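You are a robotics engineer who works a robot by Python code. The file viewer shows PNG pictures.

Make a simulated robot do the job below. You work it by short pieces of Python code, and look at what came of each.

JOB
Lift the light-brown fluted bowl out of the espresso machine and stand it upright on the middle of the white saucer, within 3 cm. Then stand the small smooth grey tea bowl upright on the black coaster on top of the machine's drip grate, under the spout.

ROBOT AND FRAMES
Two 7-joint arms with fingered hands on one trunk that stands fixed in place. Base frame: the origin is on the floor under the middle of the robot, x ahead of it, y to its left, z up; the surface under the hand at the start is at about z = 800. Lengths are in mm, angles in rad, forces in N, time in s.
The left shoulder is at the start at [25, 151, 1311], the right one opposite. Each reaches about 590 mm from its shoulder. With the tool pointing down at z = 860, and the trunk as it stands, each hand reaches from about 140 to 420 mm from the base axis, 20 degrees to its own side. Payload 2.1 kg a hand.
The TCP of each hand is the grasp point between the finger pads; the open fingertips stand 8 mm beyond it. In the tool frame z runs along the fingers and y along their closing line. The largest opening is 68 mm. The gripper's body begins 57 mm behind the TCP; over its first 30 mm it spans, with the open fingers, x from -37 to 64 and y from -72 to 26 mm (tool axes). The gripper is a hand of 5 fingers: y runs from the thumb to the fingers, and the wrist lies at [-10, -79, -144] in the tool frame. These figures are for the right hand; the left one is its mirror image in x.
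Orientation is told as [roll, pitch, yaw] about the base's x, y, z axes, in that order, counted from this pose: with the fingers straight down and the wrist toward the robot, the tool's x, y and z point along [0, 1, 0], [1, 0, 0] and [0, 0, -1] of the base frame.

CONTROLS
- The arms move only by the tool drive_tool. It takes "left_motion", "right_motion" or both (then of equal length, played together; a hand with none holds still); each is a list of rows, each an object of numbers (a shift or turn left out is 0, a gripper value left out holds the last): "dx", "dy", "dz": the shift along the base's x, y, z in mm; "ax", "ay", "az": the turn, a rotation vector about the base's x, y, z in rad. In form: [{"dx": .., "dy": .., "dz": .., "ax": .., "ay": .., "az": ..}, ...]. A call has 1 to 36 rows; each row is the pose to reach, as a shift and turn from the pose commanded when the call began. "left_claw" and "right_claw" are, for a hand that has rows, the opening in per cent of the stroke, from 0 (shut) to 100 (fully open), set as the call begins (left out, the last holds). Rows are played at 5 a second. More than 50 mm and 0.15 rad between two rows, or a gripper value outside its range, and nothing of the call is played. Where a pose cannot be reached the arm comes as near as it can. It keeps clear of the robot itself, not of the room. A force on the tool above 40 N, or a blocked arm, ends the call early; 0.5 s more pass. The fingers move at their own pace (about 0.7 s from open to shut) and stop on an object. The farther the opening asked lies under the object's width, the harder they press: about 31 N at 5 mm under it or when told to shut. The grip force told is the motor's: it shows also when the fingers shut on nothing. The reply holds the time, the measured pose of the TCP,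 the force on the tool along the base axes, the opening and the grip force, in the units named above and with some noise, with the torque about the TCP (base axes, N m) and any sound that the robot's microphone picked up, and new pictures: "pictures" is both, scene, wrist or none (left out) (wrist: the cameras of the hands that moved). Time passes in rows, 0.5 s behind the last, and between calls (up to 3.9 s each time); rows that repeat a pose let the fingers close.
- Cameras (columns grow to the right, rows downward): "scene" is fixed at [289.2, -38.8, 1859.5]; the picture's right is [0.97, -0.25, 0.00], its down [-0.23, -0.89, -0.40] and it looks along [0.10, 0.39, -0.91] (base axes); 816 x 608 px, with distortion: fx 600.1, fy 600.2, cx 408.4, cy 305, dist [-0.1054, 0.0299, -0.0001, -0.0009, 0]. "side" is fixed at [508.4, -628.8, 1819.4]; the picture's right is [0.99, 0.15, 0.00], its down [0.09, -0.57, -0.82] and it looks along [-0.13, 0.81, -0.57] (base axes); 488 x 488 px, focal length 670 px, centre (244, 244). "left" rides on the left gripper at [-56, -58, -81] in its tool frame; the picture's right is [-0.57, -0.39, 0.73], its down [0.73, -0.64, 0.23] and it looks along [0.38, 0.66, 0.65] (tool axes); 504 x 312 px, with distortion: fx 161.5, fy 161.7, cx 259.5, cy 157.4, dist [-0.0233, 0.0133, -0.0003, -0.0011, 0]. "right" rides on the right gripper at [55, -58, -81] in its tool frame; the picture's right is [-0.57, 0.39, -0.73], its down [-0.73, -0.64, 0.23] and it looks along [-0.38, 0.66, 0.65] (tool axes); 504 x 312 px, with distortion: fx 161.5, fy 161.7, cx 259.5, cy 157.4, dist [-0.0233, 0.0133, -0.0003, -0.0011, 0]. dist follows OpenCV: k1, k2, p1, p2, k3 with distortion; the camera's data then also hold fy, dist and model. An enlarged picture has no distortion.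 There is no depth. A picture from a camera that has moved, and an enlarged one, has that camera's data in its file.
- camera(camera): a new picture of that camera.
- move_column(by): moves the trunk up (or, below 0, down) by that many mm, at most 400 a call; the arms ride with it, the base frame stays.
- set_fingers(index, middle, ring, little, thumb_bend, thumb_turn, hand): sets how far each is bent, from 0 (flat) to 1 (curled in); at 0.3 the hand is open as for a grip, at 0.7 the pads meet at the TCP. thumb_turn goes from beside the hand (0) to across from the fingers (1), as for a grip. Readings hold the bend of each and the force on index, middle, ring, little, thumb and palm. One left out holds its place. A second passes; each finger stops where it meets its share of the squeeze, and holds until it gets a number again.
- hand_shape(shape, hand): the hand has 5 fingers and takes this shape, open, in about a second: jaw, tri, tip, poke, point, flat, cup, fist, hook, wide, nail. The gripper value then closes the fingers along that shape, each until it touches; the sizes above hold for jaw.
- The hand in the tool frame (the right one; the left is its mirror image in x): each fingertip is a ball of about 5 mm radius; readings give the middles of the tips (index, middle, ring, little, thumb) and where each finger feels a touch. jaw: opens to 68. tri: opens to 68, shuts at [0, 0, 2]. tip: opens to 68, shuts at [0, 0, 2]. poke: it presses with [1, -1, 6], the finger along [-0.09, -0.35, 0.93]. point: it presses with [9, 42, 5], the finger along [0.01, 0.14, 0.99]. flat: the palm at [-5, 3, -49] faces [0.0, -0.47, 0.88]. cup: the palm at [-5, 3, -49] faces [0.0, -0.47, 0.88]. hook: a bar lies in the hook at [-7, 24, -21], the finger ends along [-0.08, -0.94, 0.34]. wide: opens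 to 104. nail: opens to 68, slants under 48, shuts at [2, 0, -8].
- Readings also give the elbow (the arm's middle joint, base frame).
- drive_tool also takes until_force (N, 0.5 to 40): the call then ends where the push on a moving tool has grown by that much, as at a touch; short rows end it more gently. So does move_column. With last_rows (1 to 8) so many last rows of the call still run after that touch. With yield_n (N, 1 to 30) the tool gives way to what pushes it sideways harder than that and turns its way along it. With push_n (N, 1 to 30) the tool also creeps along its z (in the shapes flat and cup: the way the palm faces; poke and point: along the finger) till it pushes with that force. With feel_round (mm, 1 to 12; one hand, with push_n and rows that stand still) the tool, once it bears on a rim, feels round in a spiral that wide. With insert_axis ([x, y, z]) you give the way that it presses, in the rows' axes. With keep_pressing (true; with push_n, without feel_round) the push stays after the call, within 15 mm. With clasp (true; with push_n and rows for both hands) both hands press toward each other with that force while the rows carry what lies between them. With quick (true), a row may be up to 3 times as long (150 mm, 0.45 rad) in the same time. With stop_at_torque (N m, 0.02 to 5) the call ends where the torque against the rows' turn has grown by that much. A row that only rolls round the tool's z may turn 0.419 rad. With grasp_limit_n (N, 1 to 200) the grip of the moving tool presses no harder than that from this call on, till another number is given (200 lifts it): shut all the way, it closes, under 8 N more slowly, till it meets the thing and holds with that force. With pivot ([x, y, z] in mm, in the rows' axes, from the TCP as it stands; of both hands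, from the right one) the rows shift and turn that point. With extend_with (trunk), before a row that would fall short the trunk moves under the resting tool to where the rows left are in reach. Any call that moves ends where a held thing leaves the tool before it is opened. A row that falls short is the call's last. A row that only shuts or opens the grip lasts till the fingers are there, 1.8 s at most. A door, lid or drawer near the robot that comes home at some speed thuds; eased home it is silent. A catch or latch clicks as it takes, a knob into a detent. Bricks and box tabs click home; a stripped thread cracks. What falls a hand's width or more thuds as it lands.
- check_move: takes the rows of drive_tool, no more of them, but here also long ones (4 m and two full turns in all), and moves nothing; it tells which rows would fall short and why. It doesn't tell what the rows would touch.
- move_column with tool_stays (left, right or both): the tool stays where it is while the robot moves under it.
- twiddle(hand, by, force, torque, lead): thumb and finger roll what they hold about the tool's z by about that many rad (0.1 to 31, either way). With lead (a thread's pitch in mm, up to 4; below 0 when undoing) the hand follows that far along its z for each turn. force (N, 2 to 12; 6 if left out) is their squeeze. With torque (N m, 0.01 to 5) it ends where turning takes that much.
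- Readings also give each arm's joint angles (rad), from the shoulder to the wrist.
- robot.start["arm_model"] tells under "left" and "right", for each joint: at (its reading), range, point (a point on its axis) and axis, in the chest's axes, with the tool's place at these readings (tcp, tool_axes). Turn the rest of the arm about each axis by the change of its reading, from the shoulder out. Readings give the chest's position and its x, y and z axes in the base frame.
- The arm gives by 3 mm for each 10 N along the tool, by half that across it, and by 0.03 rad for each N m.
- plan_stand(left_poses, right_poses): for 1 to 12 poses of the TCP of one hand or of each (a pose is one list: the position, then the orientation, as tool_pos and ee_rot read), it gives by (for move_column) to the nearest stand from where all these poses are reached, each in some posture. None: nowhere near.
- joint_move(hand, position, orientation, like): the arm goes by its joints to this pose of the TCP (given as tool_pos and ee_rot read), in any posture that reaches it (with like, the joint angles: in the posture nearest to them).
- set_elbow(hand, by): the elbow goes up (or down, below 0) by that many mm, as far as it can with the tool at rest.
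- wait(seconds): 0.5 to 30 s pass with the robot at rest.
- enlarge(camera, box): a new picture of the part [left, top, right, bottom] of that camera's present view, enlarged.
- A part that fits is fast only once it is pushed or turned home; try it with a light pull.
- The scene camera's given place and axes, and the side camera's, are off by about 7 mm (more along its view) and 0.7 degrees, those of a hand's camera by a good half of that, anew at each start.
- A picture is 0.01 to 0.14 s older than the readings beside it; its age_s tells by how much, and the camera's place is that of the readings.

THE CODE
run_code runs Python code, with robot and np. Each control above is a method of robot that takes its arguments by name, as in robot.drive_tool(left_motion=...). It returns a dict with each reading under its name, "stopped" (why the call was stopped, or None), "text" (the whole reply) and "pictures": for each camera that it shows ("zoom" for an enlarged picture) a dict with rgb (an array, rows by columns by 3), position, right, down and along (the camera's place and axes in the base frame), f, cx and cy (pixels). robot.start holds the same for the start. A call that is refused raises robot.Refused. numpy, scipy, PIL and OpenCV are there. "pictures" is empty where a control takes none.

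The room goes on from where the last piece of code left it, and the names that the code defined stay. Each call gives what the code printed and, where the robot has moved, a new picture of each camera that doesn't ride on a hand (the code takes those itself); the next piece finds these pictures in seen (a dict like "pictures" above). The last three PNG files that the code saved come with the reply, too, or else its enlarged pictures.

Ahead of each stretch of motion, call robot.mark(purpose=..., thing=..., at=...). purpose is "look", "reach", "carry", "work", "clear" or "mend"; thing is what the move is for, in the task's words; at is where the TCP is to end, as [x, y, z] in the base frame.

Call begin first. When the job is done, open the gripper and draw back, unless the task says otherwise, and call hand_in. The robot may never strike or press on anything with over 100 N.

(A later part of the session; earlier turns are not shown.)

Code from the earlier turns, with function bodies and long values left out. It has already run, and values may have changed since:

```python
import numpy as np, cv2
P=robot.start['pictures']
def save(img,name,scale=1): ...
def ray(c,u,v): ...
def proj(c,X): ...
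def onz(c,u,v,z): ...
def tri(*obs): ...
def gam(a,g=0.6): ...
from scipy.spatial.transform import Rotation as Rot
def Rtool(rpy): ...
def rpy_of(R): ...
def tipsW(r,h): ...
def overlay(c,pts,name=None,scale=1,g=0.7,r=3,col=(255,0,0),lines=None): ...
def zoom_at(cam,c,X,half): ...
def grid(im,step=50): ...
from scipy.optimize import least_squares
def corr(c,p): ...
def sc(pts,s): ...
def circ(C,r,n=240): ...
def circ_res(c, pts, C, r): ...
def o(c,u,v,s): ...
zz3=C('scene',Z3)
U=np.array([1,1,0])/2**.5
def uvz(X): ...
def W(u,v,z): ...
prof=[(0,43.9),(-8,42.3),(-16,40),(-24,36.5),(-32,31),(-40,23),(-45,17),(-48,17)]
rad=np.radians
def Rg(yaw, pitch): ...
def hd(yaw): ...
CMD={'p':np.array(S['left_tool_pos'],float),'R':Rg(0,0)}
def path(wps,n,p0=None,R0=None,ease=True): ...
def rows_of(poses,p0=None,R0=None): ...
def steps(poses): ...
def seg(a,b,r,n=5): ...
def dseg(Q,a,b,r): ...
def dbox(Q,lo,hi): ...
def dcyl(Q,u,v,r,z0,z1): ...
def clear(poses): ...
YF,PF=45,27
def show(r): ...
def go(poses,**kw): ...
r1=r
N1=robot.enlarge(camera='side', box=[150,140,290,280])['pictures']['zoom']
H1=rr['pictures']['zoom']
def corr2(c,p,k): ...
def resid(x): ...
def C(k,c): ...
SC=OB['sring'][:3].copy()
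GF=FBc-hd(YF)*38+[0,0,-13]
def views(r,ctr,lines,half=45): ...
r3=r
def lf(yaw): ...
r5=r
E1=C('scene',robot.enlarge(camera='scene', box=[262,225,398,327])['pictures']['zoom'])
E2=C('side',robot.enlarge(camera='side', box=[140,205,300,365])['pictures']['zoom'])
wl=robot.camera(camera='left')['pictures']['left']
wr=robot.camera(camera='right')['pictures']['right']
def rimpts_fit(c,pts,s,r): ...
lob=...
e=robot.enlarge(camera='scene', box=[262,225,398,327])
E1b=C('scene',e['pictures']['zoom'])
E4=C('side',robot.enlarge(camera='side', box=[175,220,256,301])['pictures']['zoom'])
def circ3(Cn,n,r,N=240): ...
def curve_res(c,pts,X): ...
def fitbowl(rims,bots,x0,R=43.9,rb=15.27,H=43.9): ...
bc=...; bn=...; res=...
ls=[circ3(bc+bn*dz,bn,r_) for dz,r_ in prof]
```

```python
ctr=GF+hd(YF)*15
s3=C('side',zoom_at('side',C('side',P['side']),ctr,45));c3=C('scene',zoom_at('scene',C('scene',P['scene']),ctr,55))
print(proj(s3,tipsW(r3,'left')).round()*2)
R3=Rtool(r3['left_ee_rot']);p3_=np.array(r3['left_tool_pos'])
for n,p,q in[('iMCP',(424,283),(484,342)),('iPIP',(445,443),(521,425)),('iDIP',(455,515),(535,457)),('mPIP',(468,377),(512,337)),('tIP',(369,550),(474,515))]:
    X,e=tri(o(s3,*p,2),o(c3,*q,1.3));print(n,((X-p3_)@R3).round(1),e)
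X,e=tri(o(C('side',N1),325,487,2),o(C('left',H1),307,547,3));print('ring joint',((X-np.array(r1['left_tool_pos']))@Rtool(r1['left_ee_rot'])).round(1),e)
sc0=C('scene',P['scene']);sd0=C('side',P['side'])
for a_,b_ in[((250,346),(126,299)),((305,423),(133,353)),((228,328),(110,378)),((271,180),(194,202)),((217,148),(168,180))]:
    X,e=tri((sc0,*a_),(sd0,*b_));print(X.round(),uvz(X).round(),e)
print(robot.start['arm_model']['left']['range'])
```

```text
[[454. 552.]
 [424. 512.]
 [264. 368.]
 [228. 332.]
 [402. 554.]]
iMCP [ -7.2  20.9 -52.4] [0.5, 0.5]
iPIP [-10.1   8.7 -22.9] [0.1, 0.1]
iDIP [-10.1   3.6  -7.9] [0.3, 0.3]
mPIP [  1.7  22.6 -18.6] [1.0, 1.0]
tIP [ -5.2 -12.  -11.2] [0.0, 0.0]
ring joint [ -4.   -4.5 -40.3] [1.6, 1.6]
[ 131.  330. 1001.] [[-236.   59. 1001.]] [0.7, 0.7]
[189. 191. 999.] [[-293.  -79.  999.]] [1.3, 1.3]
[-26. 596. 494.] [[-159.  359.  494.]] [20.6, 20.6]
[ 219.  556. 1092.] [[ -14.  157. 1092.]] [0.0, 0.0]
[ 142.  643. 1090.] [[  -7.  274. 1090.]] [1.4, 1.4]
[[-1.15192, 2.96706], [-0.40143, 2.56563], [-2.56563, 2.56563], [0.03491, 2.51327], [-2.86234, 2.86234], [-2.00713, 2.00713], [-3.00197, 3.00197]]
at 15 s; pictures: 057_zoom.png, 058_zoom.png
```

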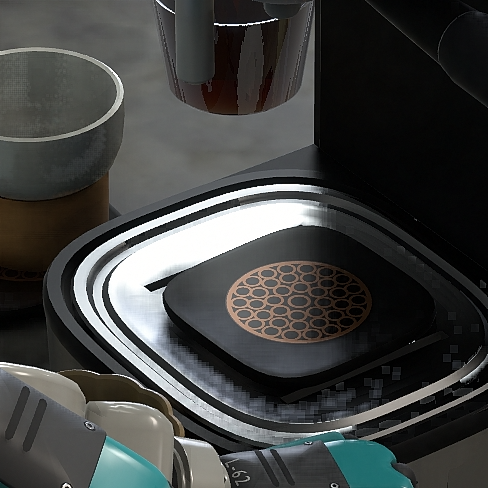

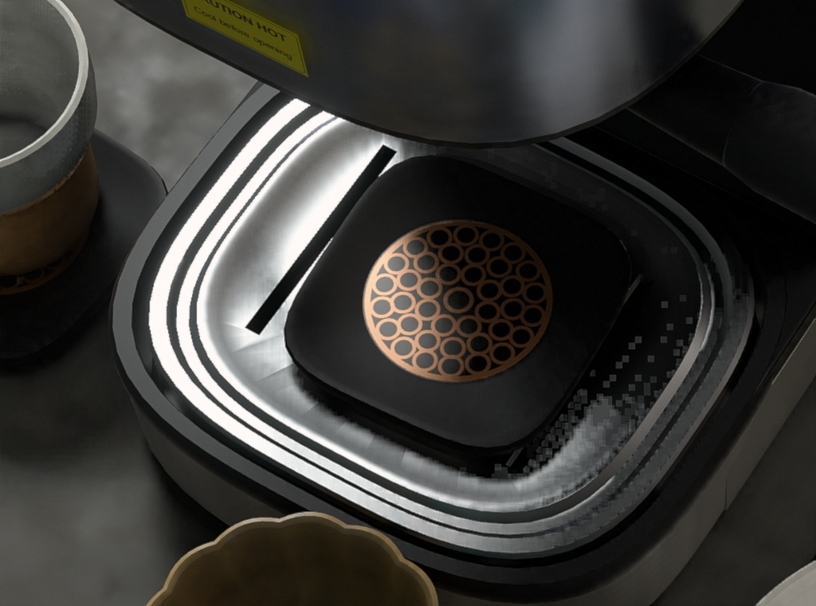

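```python
ax_=np.cross([0,0,1],bn);Rb=Rot.from_rotvec(ax_/np.linalg.norm(ax_)*np.arccos(bn[2])).as_matrix()
for u,v in[(428,720),(520,772),(628,786),(728,748),(377,632),(365,527)]:
    oo,dd=ray(*o(E1,u,v,1.5));X=oo+dd*((bc-oo)@bn)/(dd@bn);X=Rb.T@(X-bc);print('valley yaw',round(np.degrees(np.arctan2(-X[1],-X[0]))),round(np.hypot(*X[:2]),1))
CMD['p']=np.array(r5['left_tool_pos'],float)
def plan2(Y):
    RG=Rb@Rg(Y,29);G=bc+Rb@(-hd(Y)*37.5+[0,0,-16])
    pre=G-hd(Y)*24+[0,0,46]
    pp=path([(W(-100,-150,1096),Rg(30,31)),(W(-155,-80,1104),Rg((28+Y)/2,34)),(pre,RG)],13)
    return RG,G,pre,pp
for Y in(45,33,20):
    RG,G,pre,pp=plan2(Y)
    print(Y,G,steps(pp),clear(pp+[(G,RG)]))
    print(robot.check_move(left_motion=rows_of(pp+[(G,RG)]))['text'])
```

```text
valley yaw 30 40.8
valley yaw 56 40.3
valley yaw 82 41.1
valley yaw 106 40.6
valley yaw 4 40.5
valley yaw -22 41.5
45 [ 245.159  338.742 1047.048] ([6.7, 11.4, 14.6, 16.0, 20.0, 23.0, 23.1, 20.6, 18.7, 16.7, 13.8, 10.2, 6.0], 0.03824089128704114) {'head': (96, 3), 'basket': (119, 7), 'spout': (135, 7), 'handle': (88, 2), 'wand': (150, 13), 'tray': (21, 13), 'counter': (-4, 13), 'rhand': (115, 3)}
every row is in reach
left fingertips at the last pose, as now bent (base frame): [[234.0, 329.0, 1044.0], [226.0, 334.0, 1045.0], [213.0, 333.0, 1079.0], [205.0, 336.0, 1082.0], [257.0, 339.0, 1068.0]]
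33 [ 240.22   344.829 1047.166] ([6.7, 11.5, 14.8, 16.5, 21.1, 24.2, 24.1, 21.5, 20.3, 18.5, 15.4, 11.5, 6.8], 0.017453767541321604) {'head': (96, 3), 'basket': (117, 7), 'spout': (133, 7), 'handle': (88, 2), 'wand': (145, 13), 'tray': (15, 13), 'counter': (-4, 13), 'rhand': (116, 3)}
every row is in reach
left fingertips at the last pose, as now bent (base frame): [[227.0, 338.0, 1044.0], [221.0, 344.0, 1045.0], [207.0, 345.0, 1080.0], [201.0, 349.0, 1083.0], [252.0, 341.0, 1068.0]]
20 [ 236.414  352.409 1047.536] ([7.3, 12.3, 15.6, 17.7, 22.8, 25.5, 24.3, 21.9, 21.4, 19.7, 16.7, 12.5, 7.5], 0.038796340572639046) {'head': (96, 3), 'basket': (113, 8), 'spout': (128, 8), 'handle': (88, 2), 'wand': (140, 13), 'tray': (8, 13), 'counter': (-3, 13), 'rhand': (116, 2)}
every row is in reach
left fingertips at the last pose, as now bent (base frame): [[222.0, 348.0, 1044.0], [217.0, 356.0, 1046.0], [205.0, 359.0, 1081.0], [199.0, 364.0, 1084.0], [247.0, 346.0, 1068.0]]
at 15 s; pictures: scene, side
```

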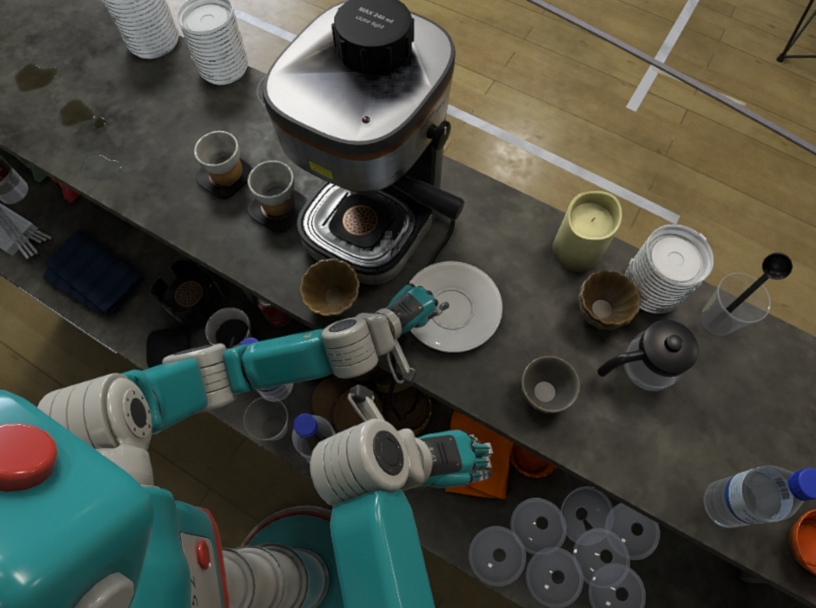

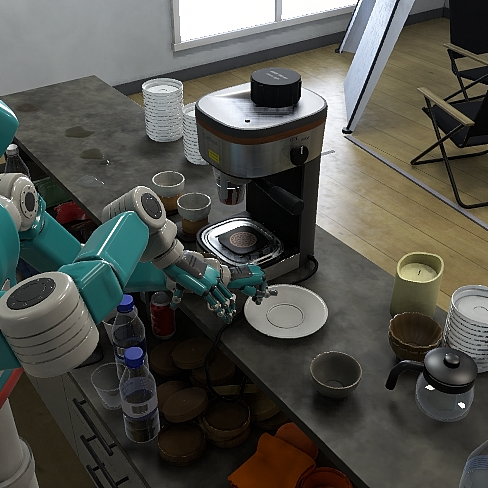

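```python
Y2=30
RG,G,pre,pp=plan2(Y2)
robot.mark(purpose='mend',thing='light-brown fluted bowl',at=[round(float(x),1) for x in G])
r=go(pp,left_claw=50,grasp_limit_n=8);show(r);r6=r;print(pre)
vv=views(r,(bc+pre)/2,[circ3(bc,bn,43.9)],half=50)
```

```text
stopped None
t 17.6
left_tool_pos [217.1, 336.7, 1093.3]
left_ee_rot [0.044, -0.635, 0.496]
left_wrist_force [0.5, -1.0, -0.1]
left_ft_torque [0.01, -0.03, 0.01]
left_opening 33.1
left_gripper_force 0.1
left_finger forces [0.1, 0.0, 0.1, 0.0, 0.1, 0.1]
left_fingertips [[-4.8, 22.4, 2.3], [6.3, 20.5, 2.6], [16.6, -3.4, -36.5], [24.4, -4.9, -40.9], [-0.2, -21.7, 1.5]]
left_elbow [-119.2, 239.3, 1175.1]
left_joint angles [-0.895, 0.367, 0.546, 2.419, -0.295, -0.585, 0.96]
["left joints allow a turn about the tool's z of: [0.524, -0.873]"]
[ 218.406  334.5   1093.23 ]
at 18 s; pictures: scene, side, a.png, b.png, c.png
```

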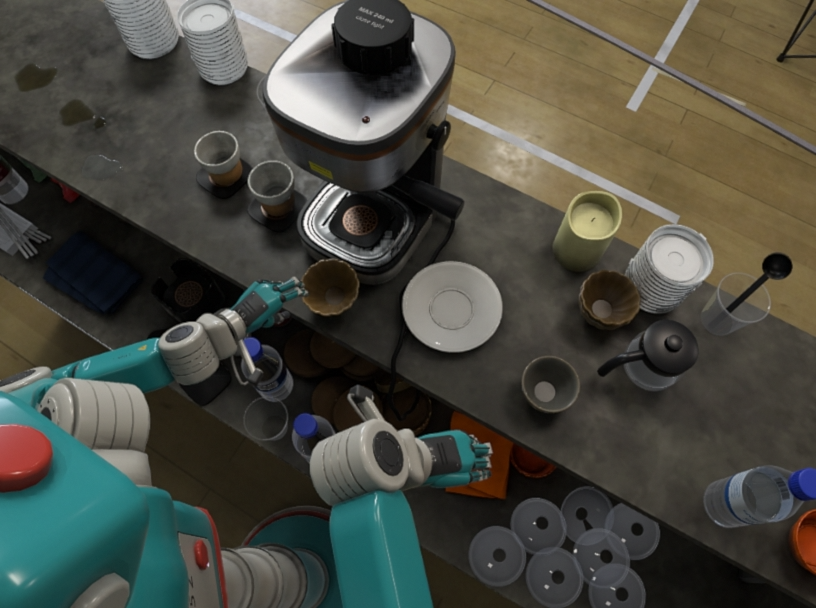

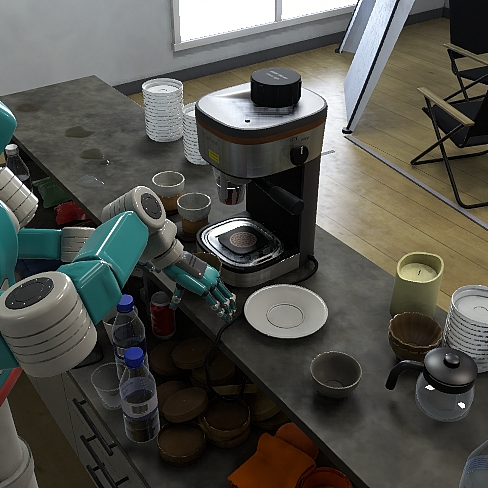

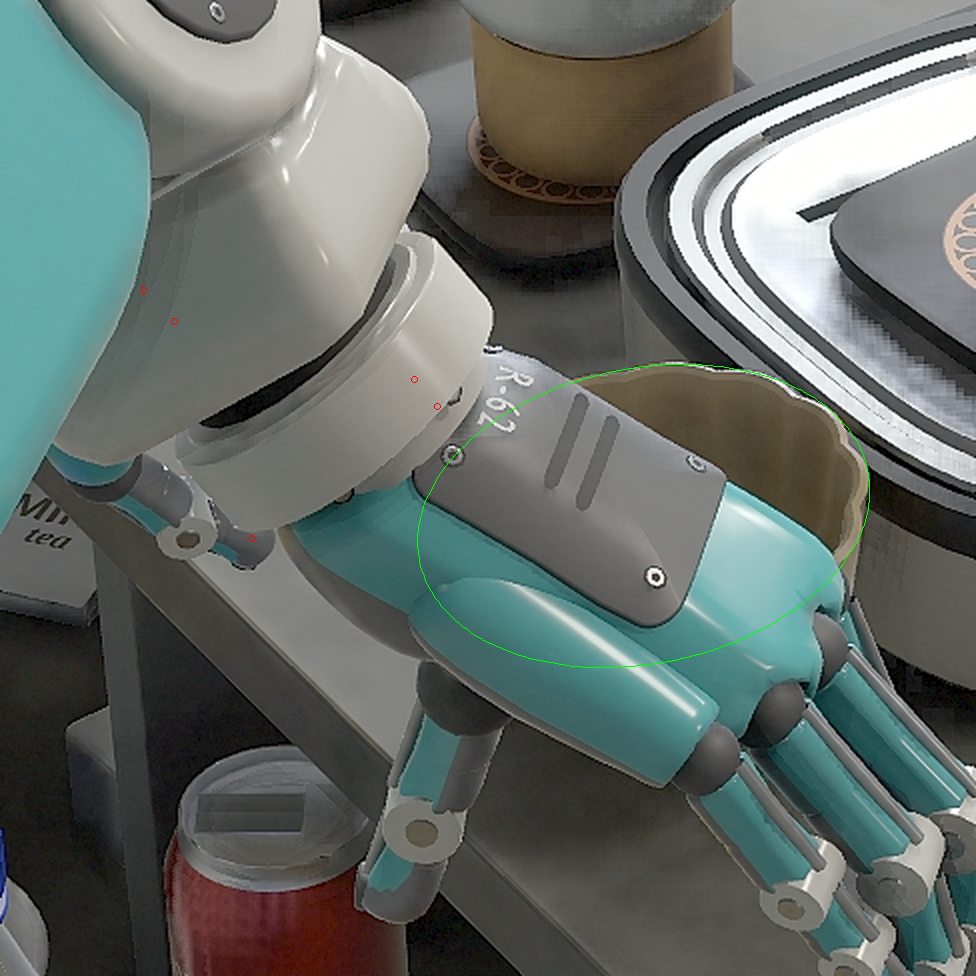

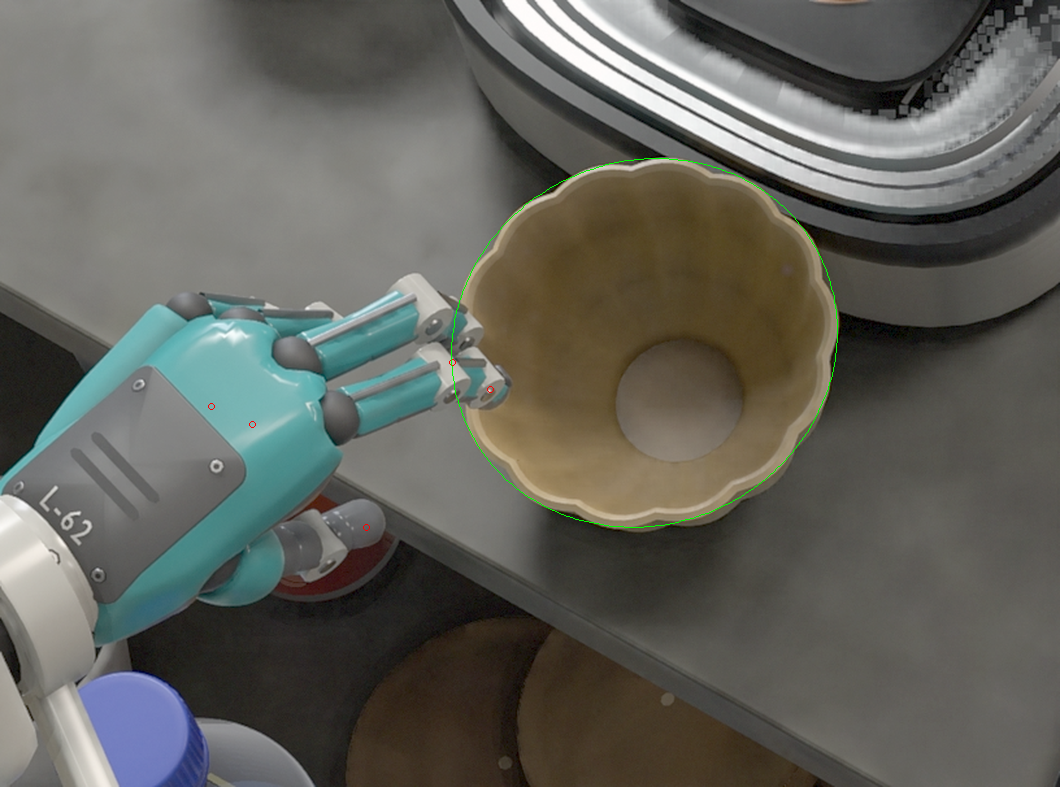

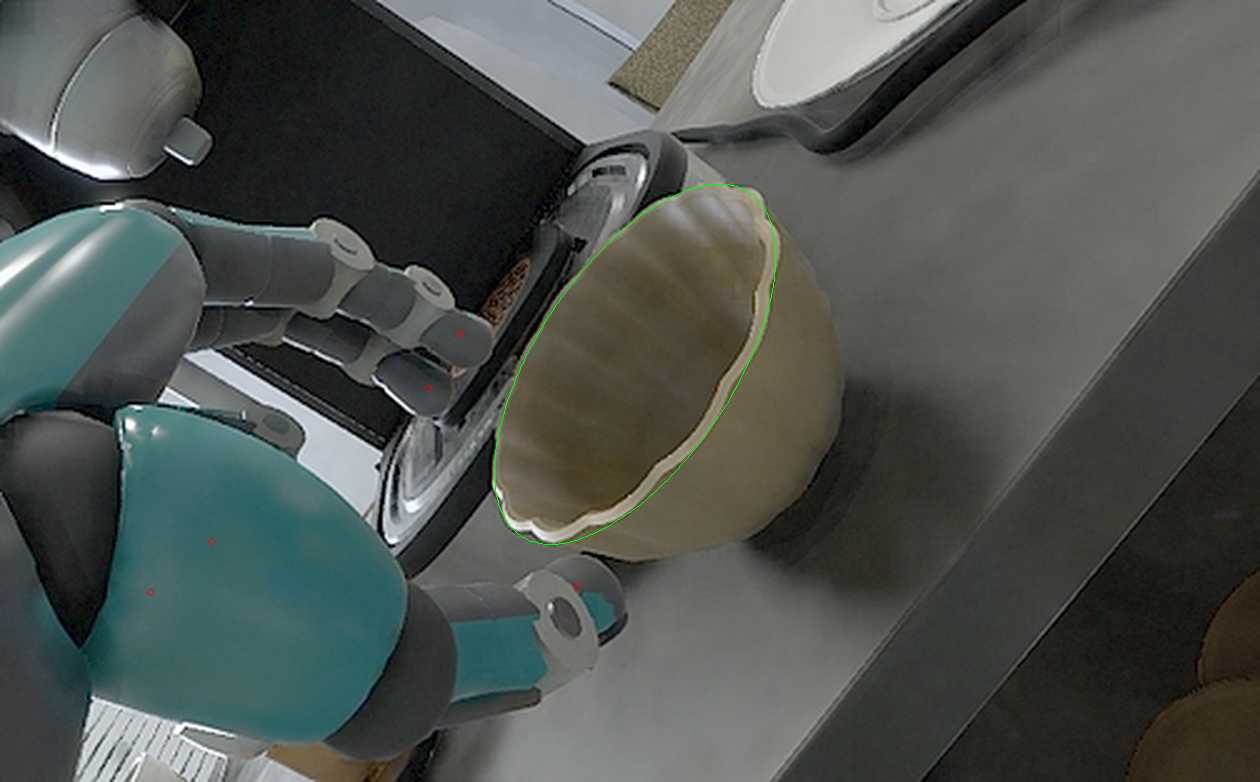

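```python
CMD['p']=np.array(r6['left_tool_pos'],float)
pq=path([(G-hd(Y2)*8+[0,0,22],RG),(G,RG)],6);print(steps(pq))
r=go(pq);show(r);print(G)
err=np.array(r['left_tool_pos'])-G
if r['stopped'] is None and np.linalg.norm(err)<2.5 and max(r['left_finger forces'])<0.6:
    r=go([(CMD['p'].copy(),CMD['R'])],left_claw=0,grasp_limit_n=8);show(r)
    print([l for l in r['text'].split('\n') if 'touch' in l or 'left_bend' in l or 'left_mean' in l])
r7=r
vv=views(r,(bc+G)/2,[circ3(bc,bn,43.9)],half=50)
```

```text
([4.9, 9.5, 11.9, 11.8, 9.4, 4.9], 2.775557561562892e-17)
stopped None
t 19.2
left_tool_pos [238.9, 346.4, 1047.4]
left_ee_rot [0.044, -0.635, 0.496]
left_wrist_force [-0.4, 0.4, 0.0]
left_ft_torque [0.02, 0.01, -0.02]
left_opening 33.1
left_gripper_force 0.0
left_finger forces [0.0, 0.0, 0.0, 0.1, 0.1, 0.1]
left_fingertips [[-4.8, 22.4, 2.3], [6.3, 20.5, 2.6], [16.6, -3.4, -36.5], [24.4, -4.9, -40.9], [-0.2, -21.7, 1.5]]
left_elbow [-95.0, 231.9, 1146.9]
left_joint angles [-0.71, 0.34, 0.433, 2.157, -0.429, -0.461, 0.986]
["left joints allow a turn about the tool's z of: [0.873, -0.698]"]
[ 239.191  346.5   1047.23 ]
stopped None
t 20.9
left_tool_pos [238.9, 346.5, 1047.4]
left_ee_rot [0.047, -0.634, 0.497]
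left_wrist_force [0.7, 0.1, 1.0]
left_ft_torque [0.01, 0.03, 0.01]
left_opening 2.0
left_gripper_force 8.1
left_finger forces [4.0, 2.2, 0.0, 0.0, 5.3, 0.0]
left_fingertips [[-6.3, 2.7, 3.6], [5.9, 3.0, 2.4], [17.0, -3.8, -37.0], [24.0, -5.1, -42.0], [0.1, -6.9, 1.5]]
left_elbow [-95.0, 231.9, 1146.9]
left_joint angles [-0.71, 0.342, 0.433, 2.157, -0.429, -0.463, 0.986]
["left joints allow a turn about the tool's z of: [0.873, -0.698]"]
['left_mean force: [-0.27, 0.0, 0.42]', 'left_bend: [0.7, 0.71, 0.96, 0.97, 0.67, 1.0]', 'left_touch: [[-6.8, -0.2, 2.9], [6.5, -0.6, 1.8], -, -, [-0.8, -3.6, 1.6]]']
at 21 s; pictures: scene, side, a.png, b.png, c.png
```

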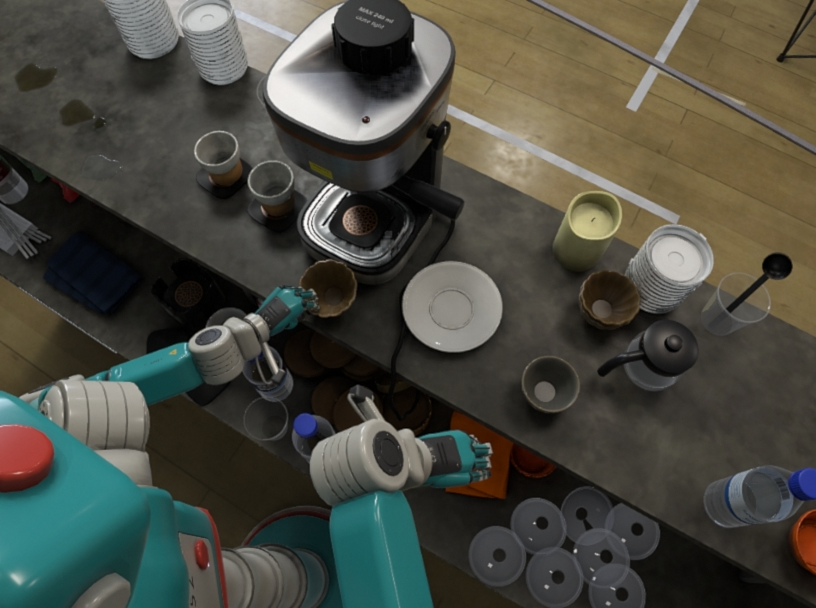

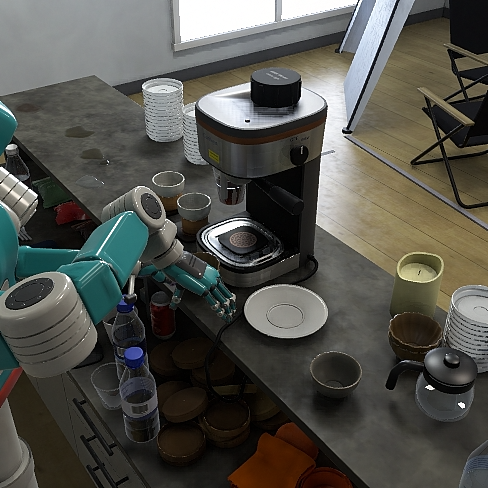

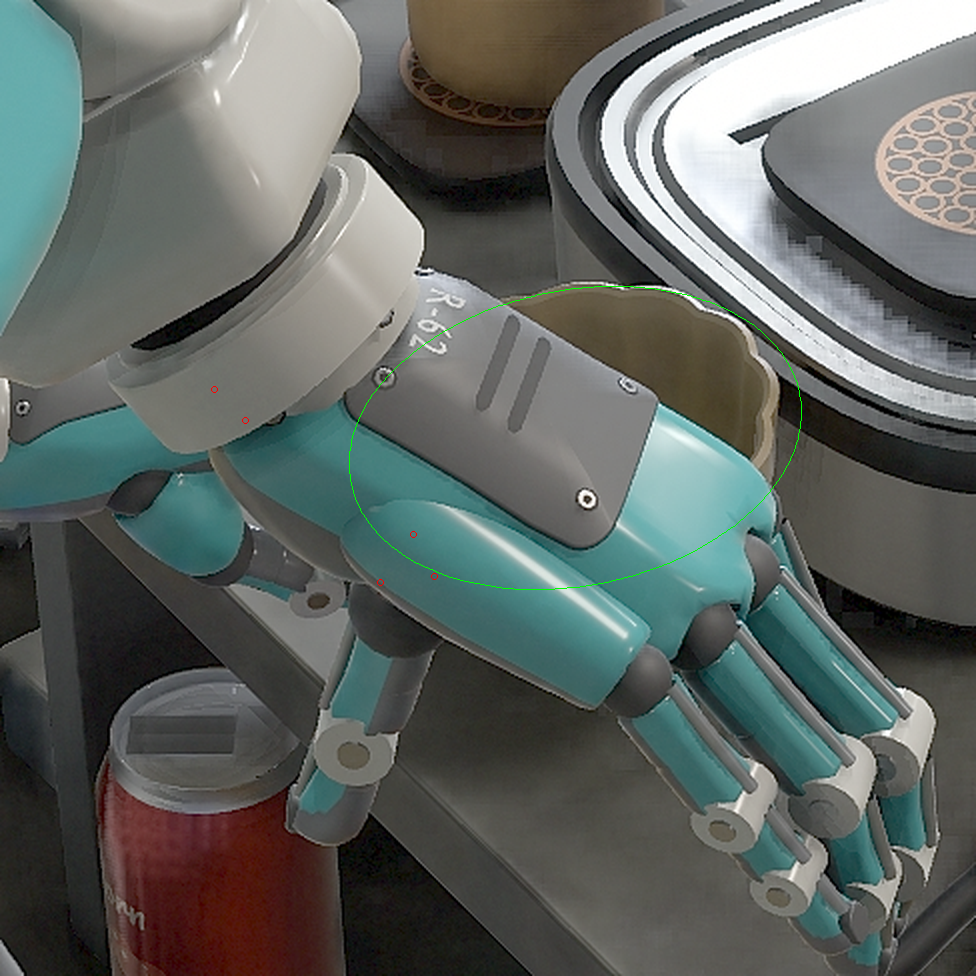

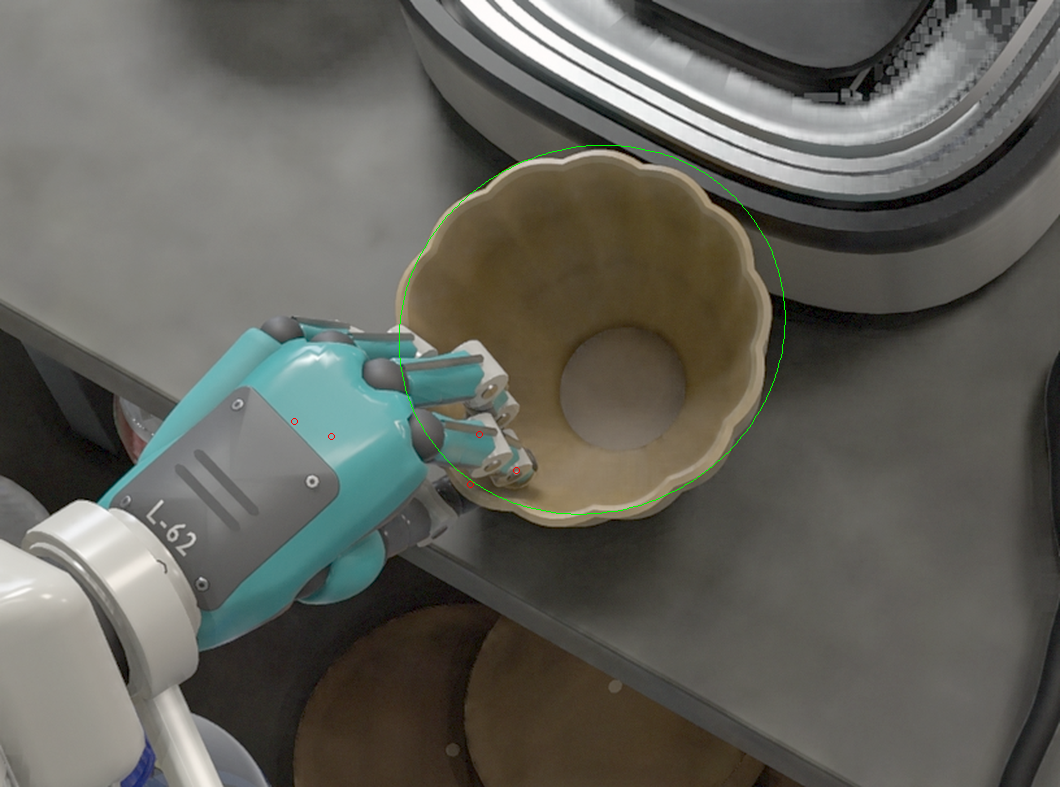

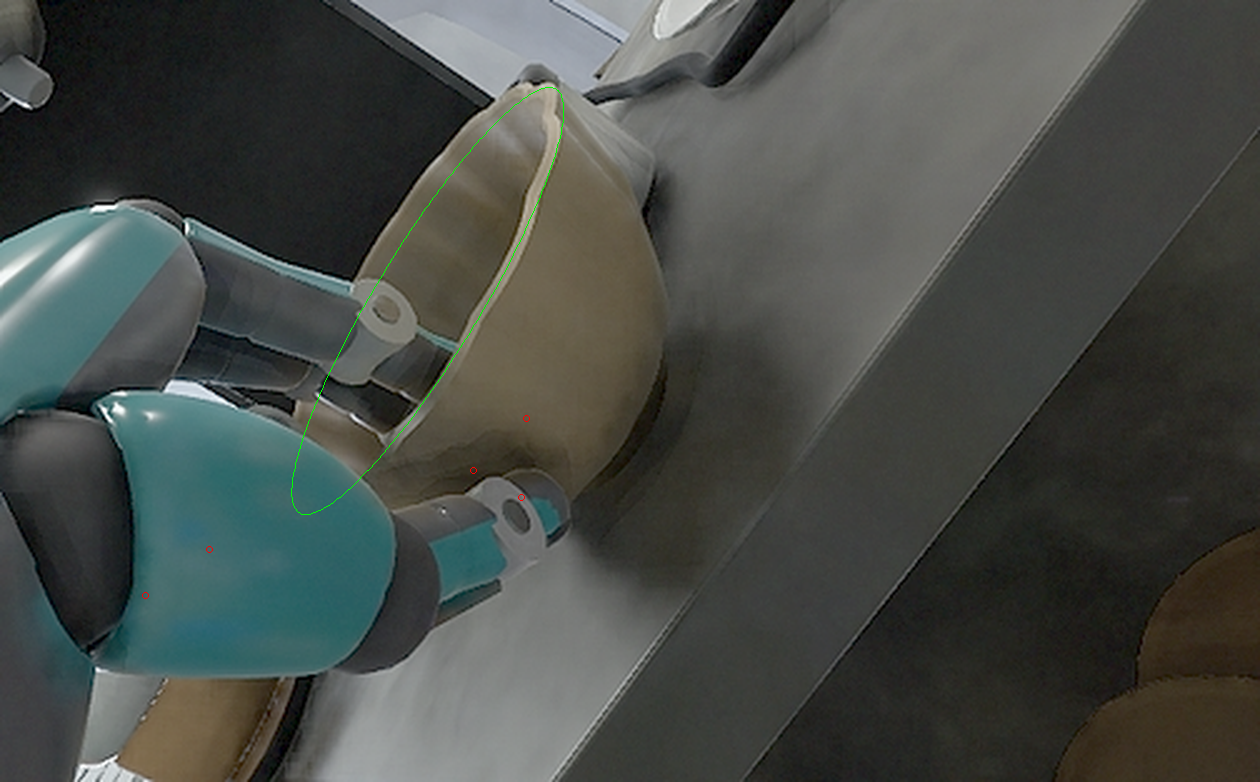

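```python
def brief(r):
    print('t',r['t'],'stopped',r['stopped'],'pos',r['left_tool_pos'],'F',r['left_wrist_force'],r.get('left_mean force'),'T',r['left_ft_torque'],'open',r['left_opening'],'grip',r['left_gripper_force'])
    print('  ff',r['left_finger forces'],'tips',[r['left_fingertips'][i] for i in(0,1,4)],'touch',r.get('left_touch'))
    print('  ',[l for l in r['text'].split('\n') if not l.startswith(('left','right_','t:','chest','trunk'))])
robot.mark(purpose='mend',thing='light-brown fluted bowl',at=[round(float(x),1) for x in G+[0,0,11]])
p0=CMD['p'].copy()
r=go(path([(p0+[0,0,11]-U*1.5,CMD['R'])],4));brief(r);r8=r
off=np.array(r['left_tool_pos'])-np.array(r7['left_tool_pos'])
vv8=views(r,(bc+G)/2+off,[circ3(bc+off,bn,43.9)],half=50)
```

```text
t 22.0 stopped None pos [238.2, 345.8, 1058.8] F [-0.8, 0.2, -0.3] None T [-0.06, 0.01, -0.01] open 0.2 grip 7.8
  ff [3.9, 2.6, 0.0, 0.0, 7.3, 0.1] tips [[-3.7, 2.8, 3.9], [5.1, 3.0, 1.5], [0.1, -6.9, 1.5]] touch [[-5.5, -1.3, 3.1], [6.3, 0.2, 1.2], None, None, [0.0, -5.9, 1.9]]
   []
at 22 s; pictures: scene, side, a.png, b.png, c.png
```

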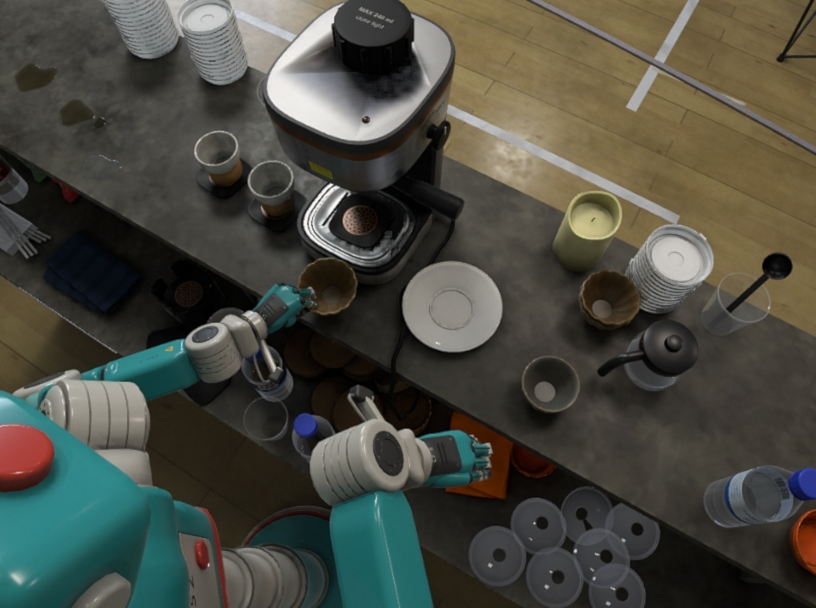

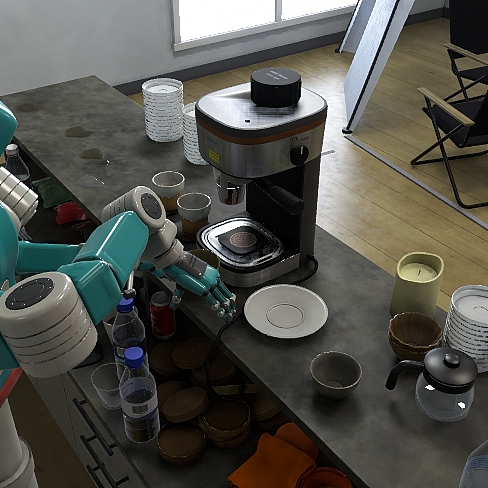

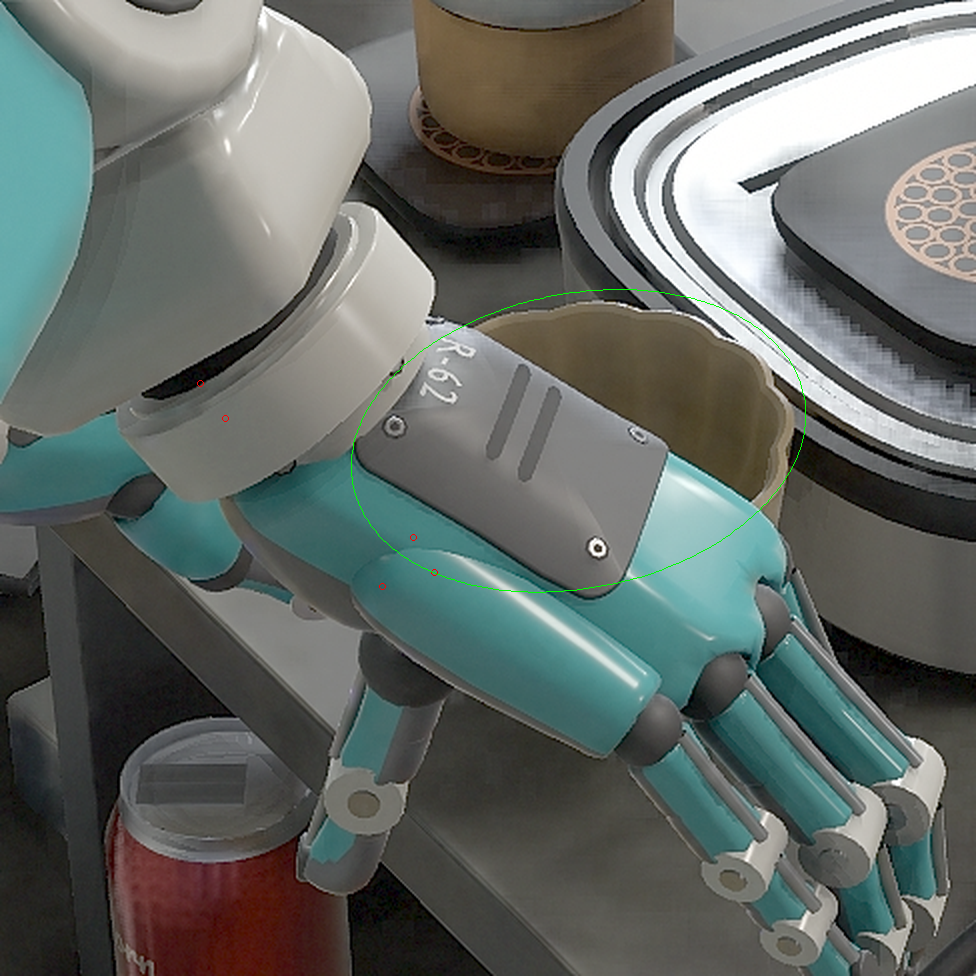

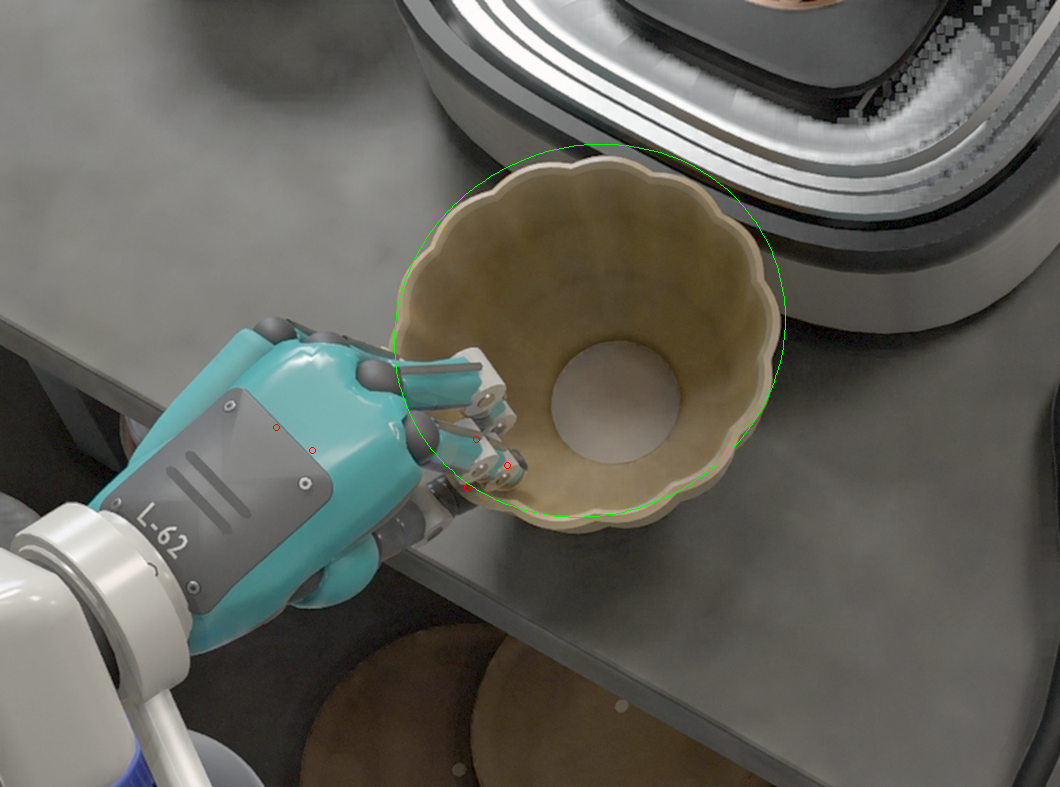

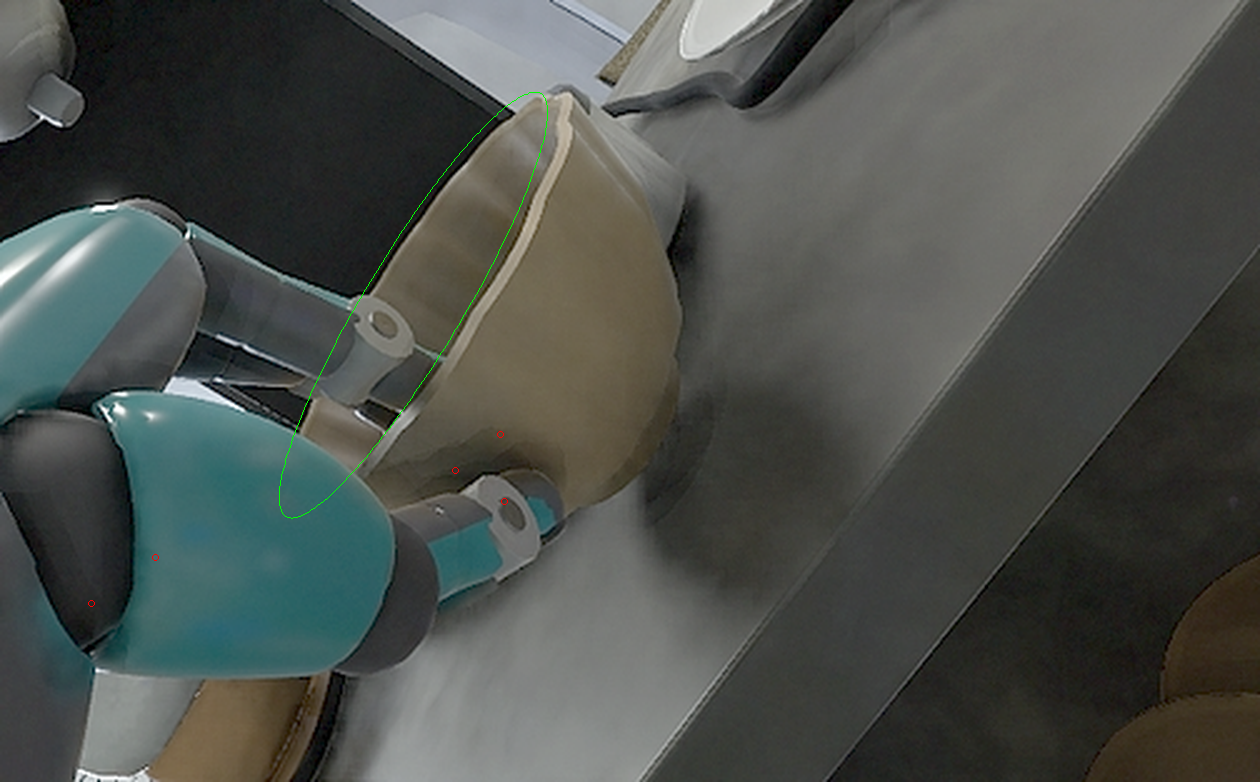

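```python
sv,cv,hv=vv8
bc8,bn8,res=fitbowl([(cv,sc([(393,335),(450,210),(525,166),(607,155),(690,180),(752,240),(780,325),(768,405),(728,467),(655,513),(565,527)],1.3)),(sv,sc([(590,302),(680,312),(750,350),(793,425)],2)),(hv,sc([(560,91),(574,110),(550,190),(515,265),(460,347),(400,430),(400,240),(470,155)],2.5))],[(cv,sc([(551,402),(616,340),(681,400),(615,464)],1.3))],[268,362,1075,-.02,-.02])
print(bc8,uvz(bc8),bn8,np.degrees(np.arccos(bn8[2])),res)
p8=np.array(r8['left_tool_pos']);R8=Rtool(r8['left_ee_rot'])
bt=R8.T@(bc8-p8);nt=R8.T@bn8;print('in tool',bt,nt,np.degrees(np.arctan2(nt[1],-nt[2])))
print('foot low',circ3(bc8-bn8*48,bn8,17)[:,2].min())
print(r8['left_bend'],r8['left_fingertips'])
# cord on the counter
print(uvz(np.array([onz(zz3,u,v,1023) for u,v in[(110,190),(112,300),(88,390),(200,100),(250,20)]])).round())
print(uvz(SC))
```

```text
[ 267.636  360.123 1077.903] [[-118.174  -15.787 1077.903]] [-0.067 -0.119  0.991] 7.838665090386106 [-0.7  0.9  0.7  0.6  0.3 -0.3 -0.3 -0.  -0.  -0.8 -1.2 -0.7 -0.6 -0.9 -0.4  1.   1.2  0.3  0.5 -0.3 -0.2  0.7  0.4 -0.  -0.2 -0.1  0. ]
in tool [-1.721 37.661  3.906] [-0.033  0.494 -0.869] 29.58926336905539
foot low 1028.0328051580877
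[0.7, 0.71, 1.0, 1.0, 0.67, 1.0] [[-3.7, 2.8, 3.9], [5.1, 3.0, 1.5], [15.6, -5.4, -42.1], [23.8, -5.6, -46.0], [0.1, -6.9, 1.5]]
[[ -51. -100. 1023.]
 [-103. -132. 1023.]
 [-150. -147. 1023.]
 [  18. -115. 1023.]
 [  74. -114. 1023.]]
[[ -36.806 -180.871 1026.2  ]]
at 22 s; pictures: none, as the robot has not moved
```

```python
CMD['p']=p8.copy()
def level(R,n_tool):
    n=R@n_tool;a=np.cross(n,[0,0,1]);return Rot.from_rotvec(a/np.linalg.norm(a)*np.arccos(n[2])).as_matrix()@R
foot_t=bt-nt*48
Rlev=level(CMD['R'],nt)
def Rz(d): return Rot.from_euler('z',rad(d)).as_matrix()
def mix(Ra,Rb_,t): return Rot.from_rotvec(t*Rot.from_matrix(Rb_@Ra.T).as_rotvec()).as_matrix()@Ra
def byfoot(f,R): return (np.array(f)-R@foot_t,R)
Rend=Rz(-3)@Rlev
fS=np.array([SC[0],SC[1],1024.])
wps=[byfoot(W(-113,-70,1032),mix(CMD['R'],Rend,.4)),byfoot(W(-95,-125,1047),mix(CMD['R'],Rend,.8)),byfoot(W(-55,-168,1045),Rend),byfoot(fS+[0,0,5],Rend)]
p5=path(wps,15);print(steps(p5),clear(p5))
print([uvz(p+R@foot_t).round().tolist()[0] for p,R in p5])
robot.mark(purpose='carry',thing='light-brown fluted bowl',at=[round(float(x),1) for x in byfoot(fS,Rend)[0]])
r=go(p5);brief(r);r9=r;print(p5[-1][0])
p9=np.array(r['left_tool_pos']);R9=Rtool(r['left_ee_rot'])
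vv9=views(r,p9+R9@bt-[0,0,20],[circ3(p9+R9@bt,R9@nt,43.9),circ(SC,34.3)],half=55)
```

```text
([5.1, 8.4, 11.3, 13.7, 15.5, 17.3, 19.7, 19.3, 18.0, 18.7, 16.8, 13.0, 10.9, 9.1, 5.6], 0.019944607567810992) {'head': (111, 10), 'basket': (127, 7), 'spout': (136, 2), 'handle': (97, 12), 'wand': (143, 0), 'tray': (13, 6), 'counter': (8, 0), 'rhand': (134, 11)}
[[-112.0, -19.0, 1030.0], [-112.0, -28.0, 1030.0], [-112.0, -39.0, 1030.0], [-113.0, -53.0, 1031.0], [-113.0, -69.0, 1032.0], [-111.0, -86.0, 1036.0], [-105.0, -104.0, 1042.0], [-97.0, -121.0, 1047.0], [-88.0, -136.0, 1047.0], [-75.0, -150.0, 1046.0], [-63.0, -161.0, 1045.0], [-53.0, -169.0, 1045.0], [-46.0, -175.0, 1039.0], [-40.0, -179.0, 1033.0], [-37.0, -181.0, 1029.0]]
t 25.4 stopped None pos [408.8, 285.3, 1060.3] F [-0.3, -0.6, -1.5] None T [-0.03, 0.02, 0.01] open 0.2 grip 7.4
  ff [4.7, 3.1, 0.0, 0.1, 7.9, 0.1] tips [[-5.5, 3.1, 3.0], [6.8, 1.6, 1.6], [-0.7, -7.1, 2.2]] touch [[-6.9, 3.7, -12.1], [6.6, -1.1, 1.6], None, None, [-1.0, -5.4, 1.5]]
   []
[ 410.484  286.201 1061.752]
at 25 s; pictures: scene, side, a.png, b.png, c.png
```

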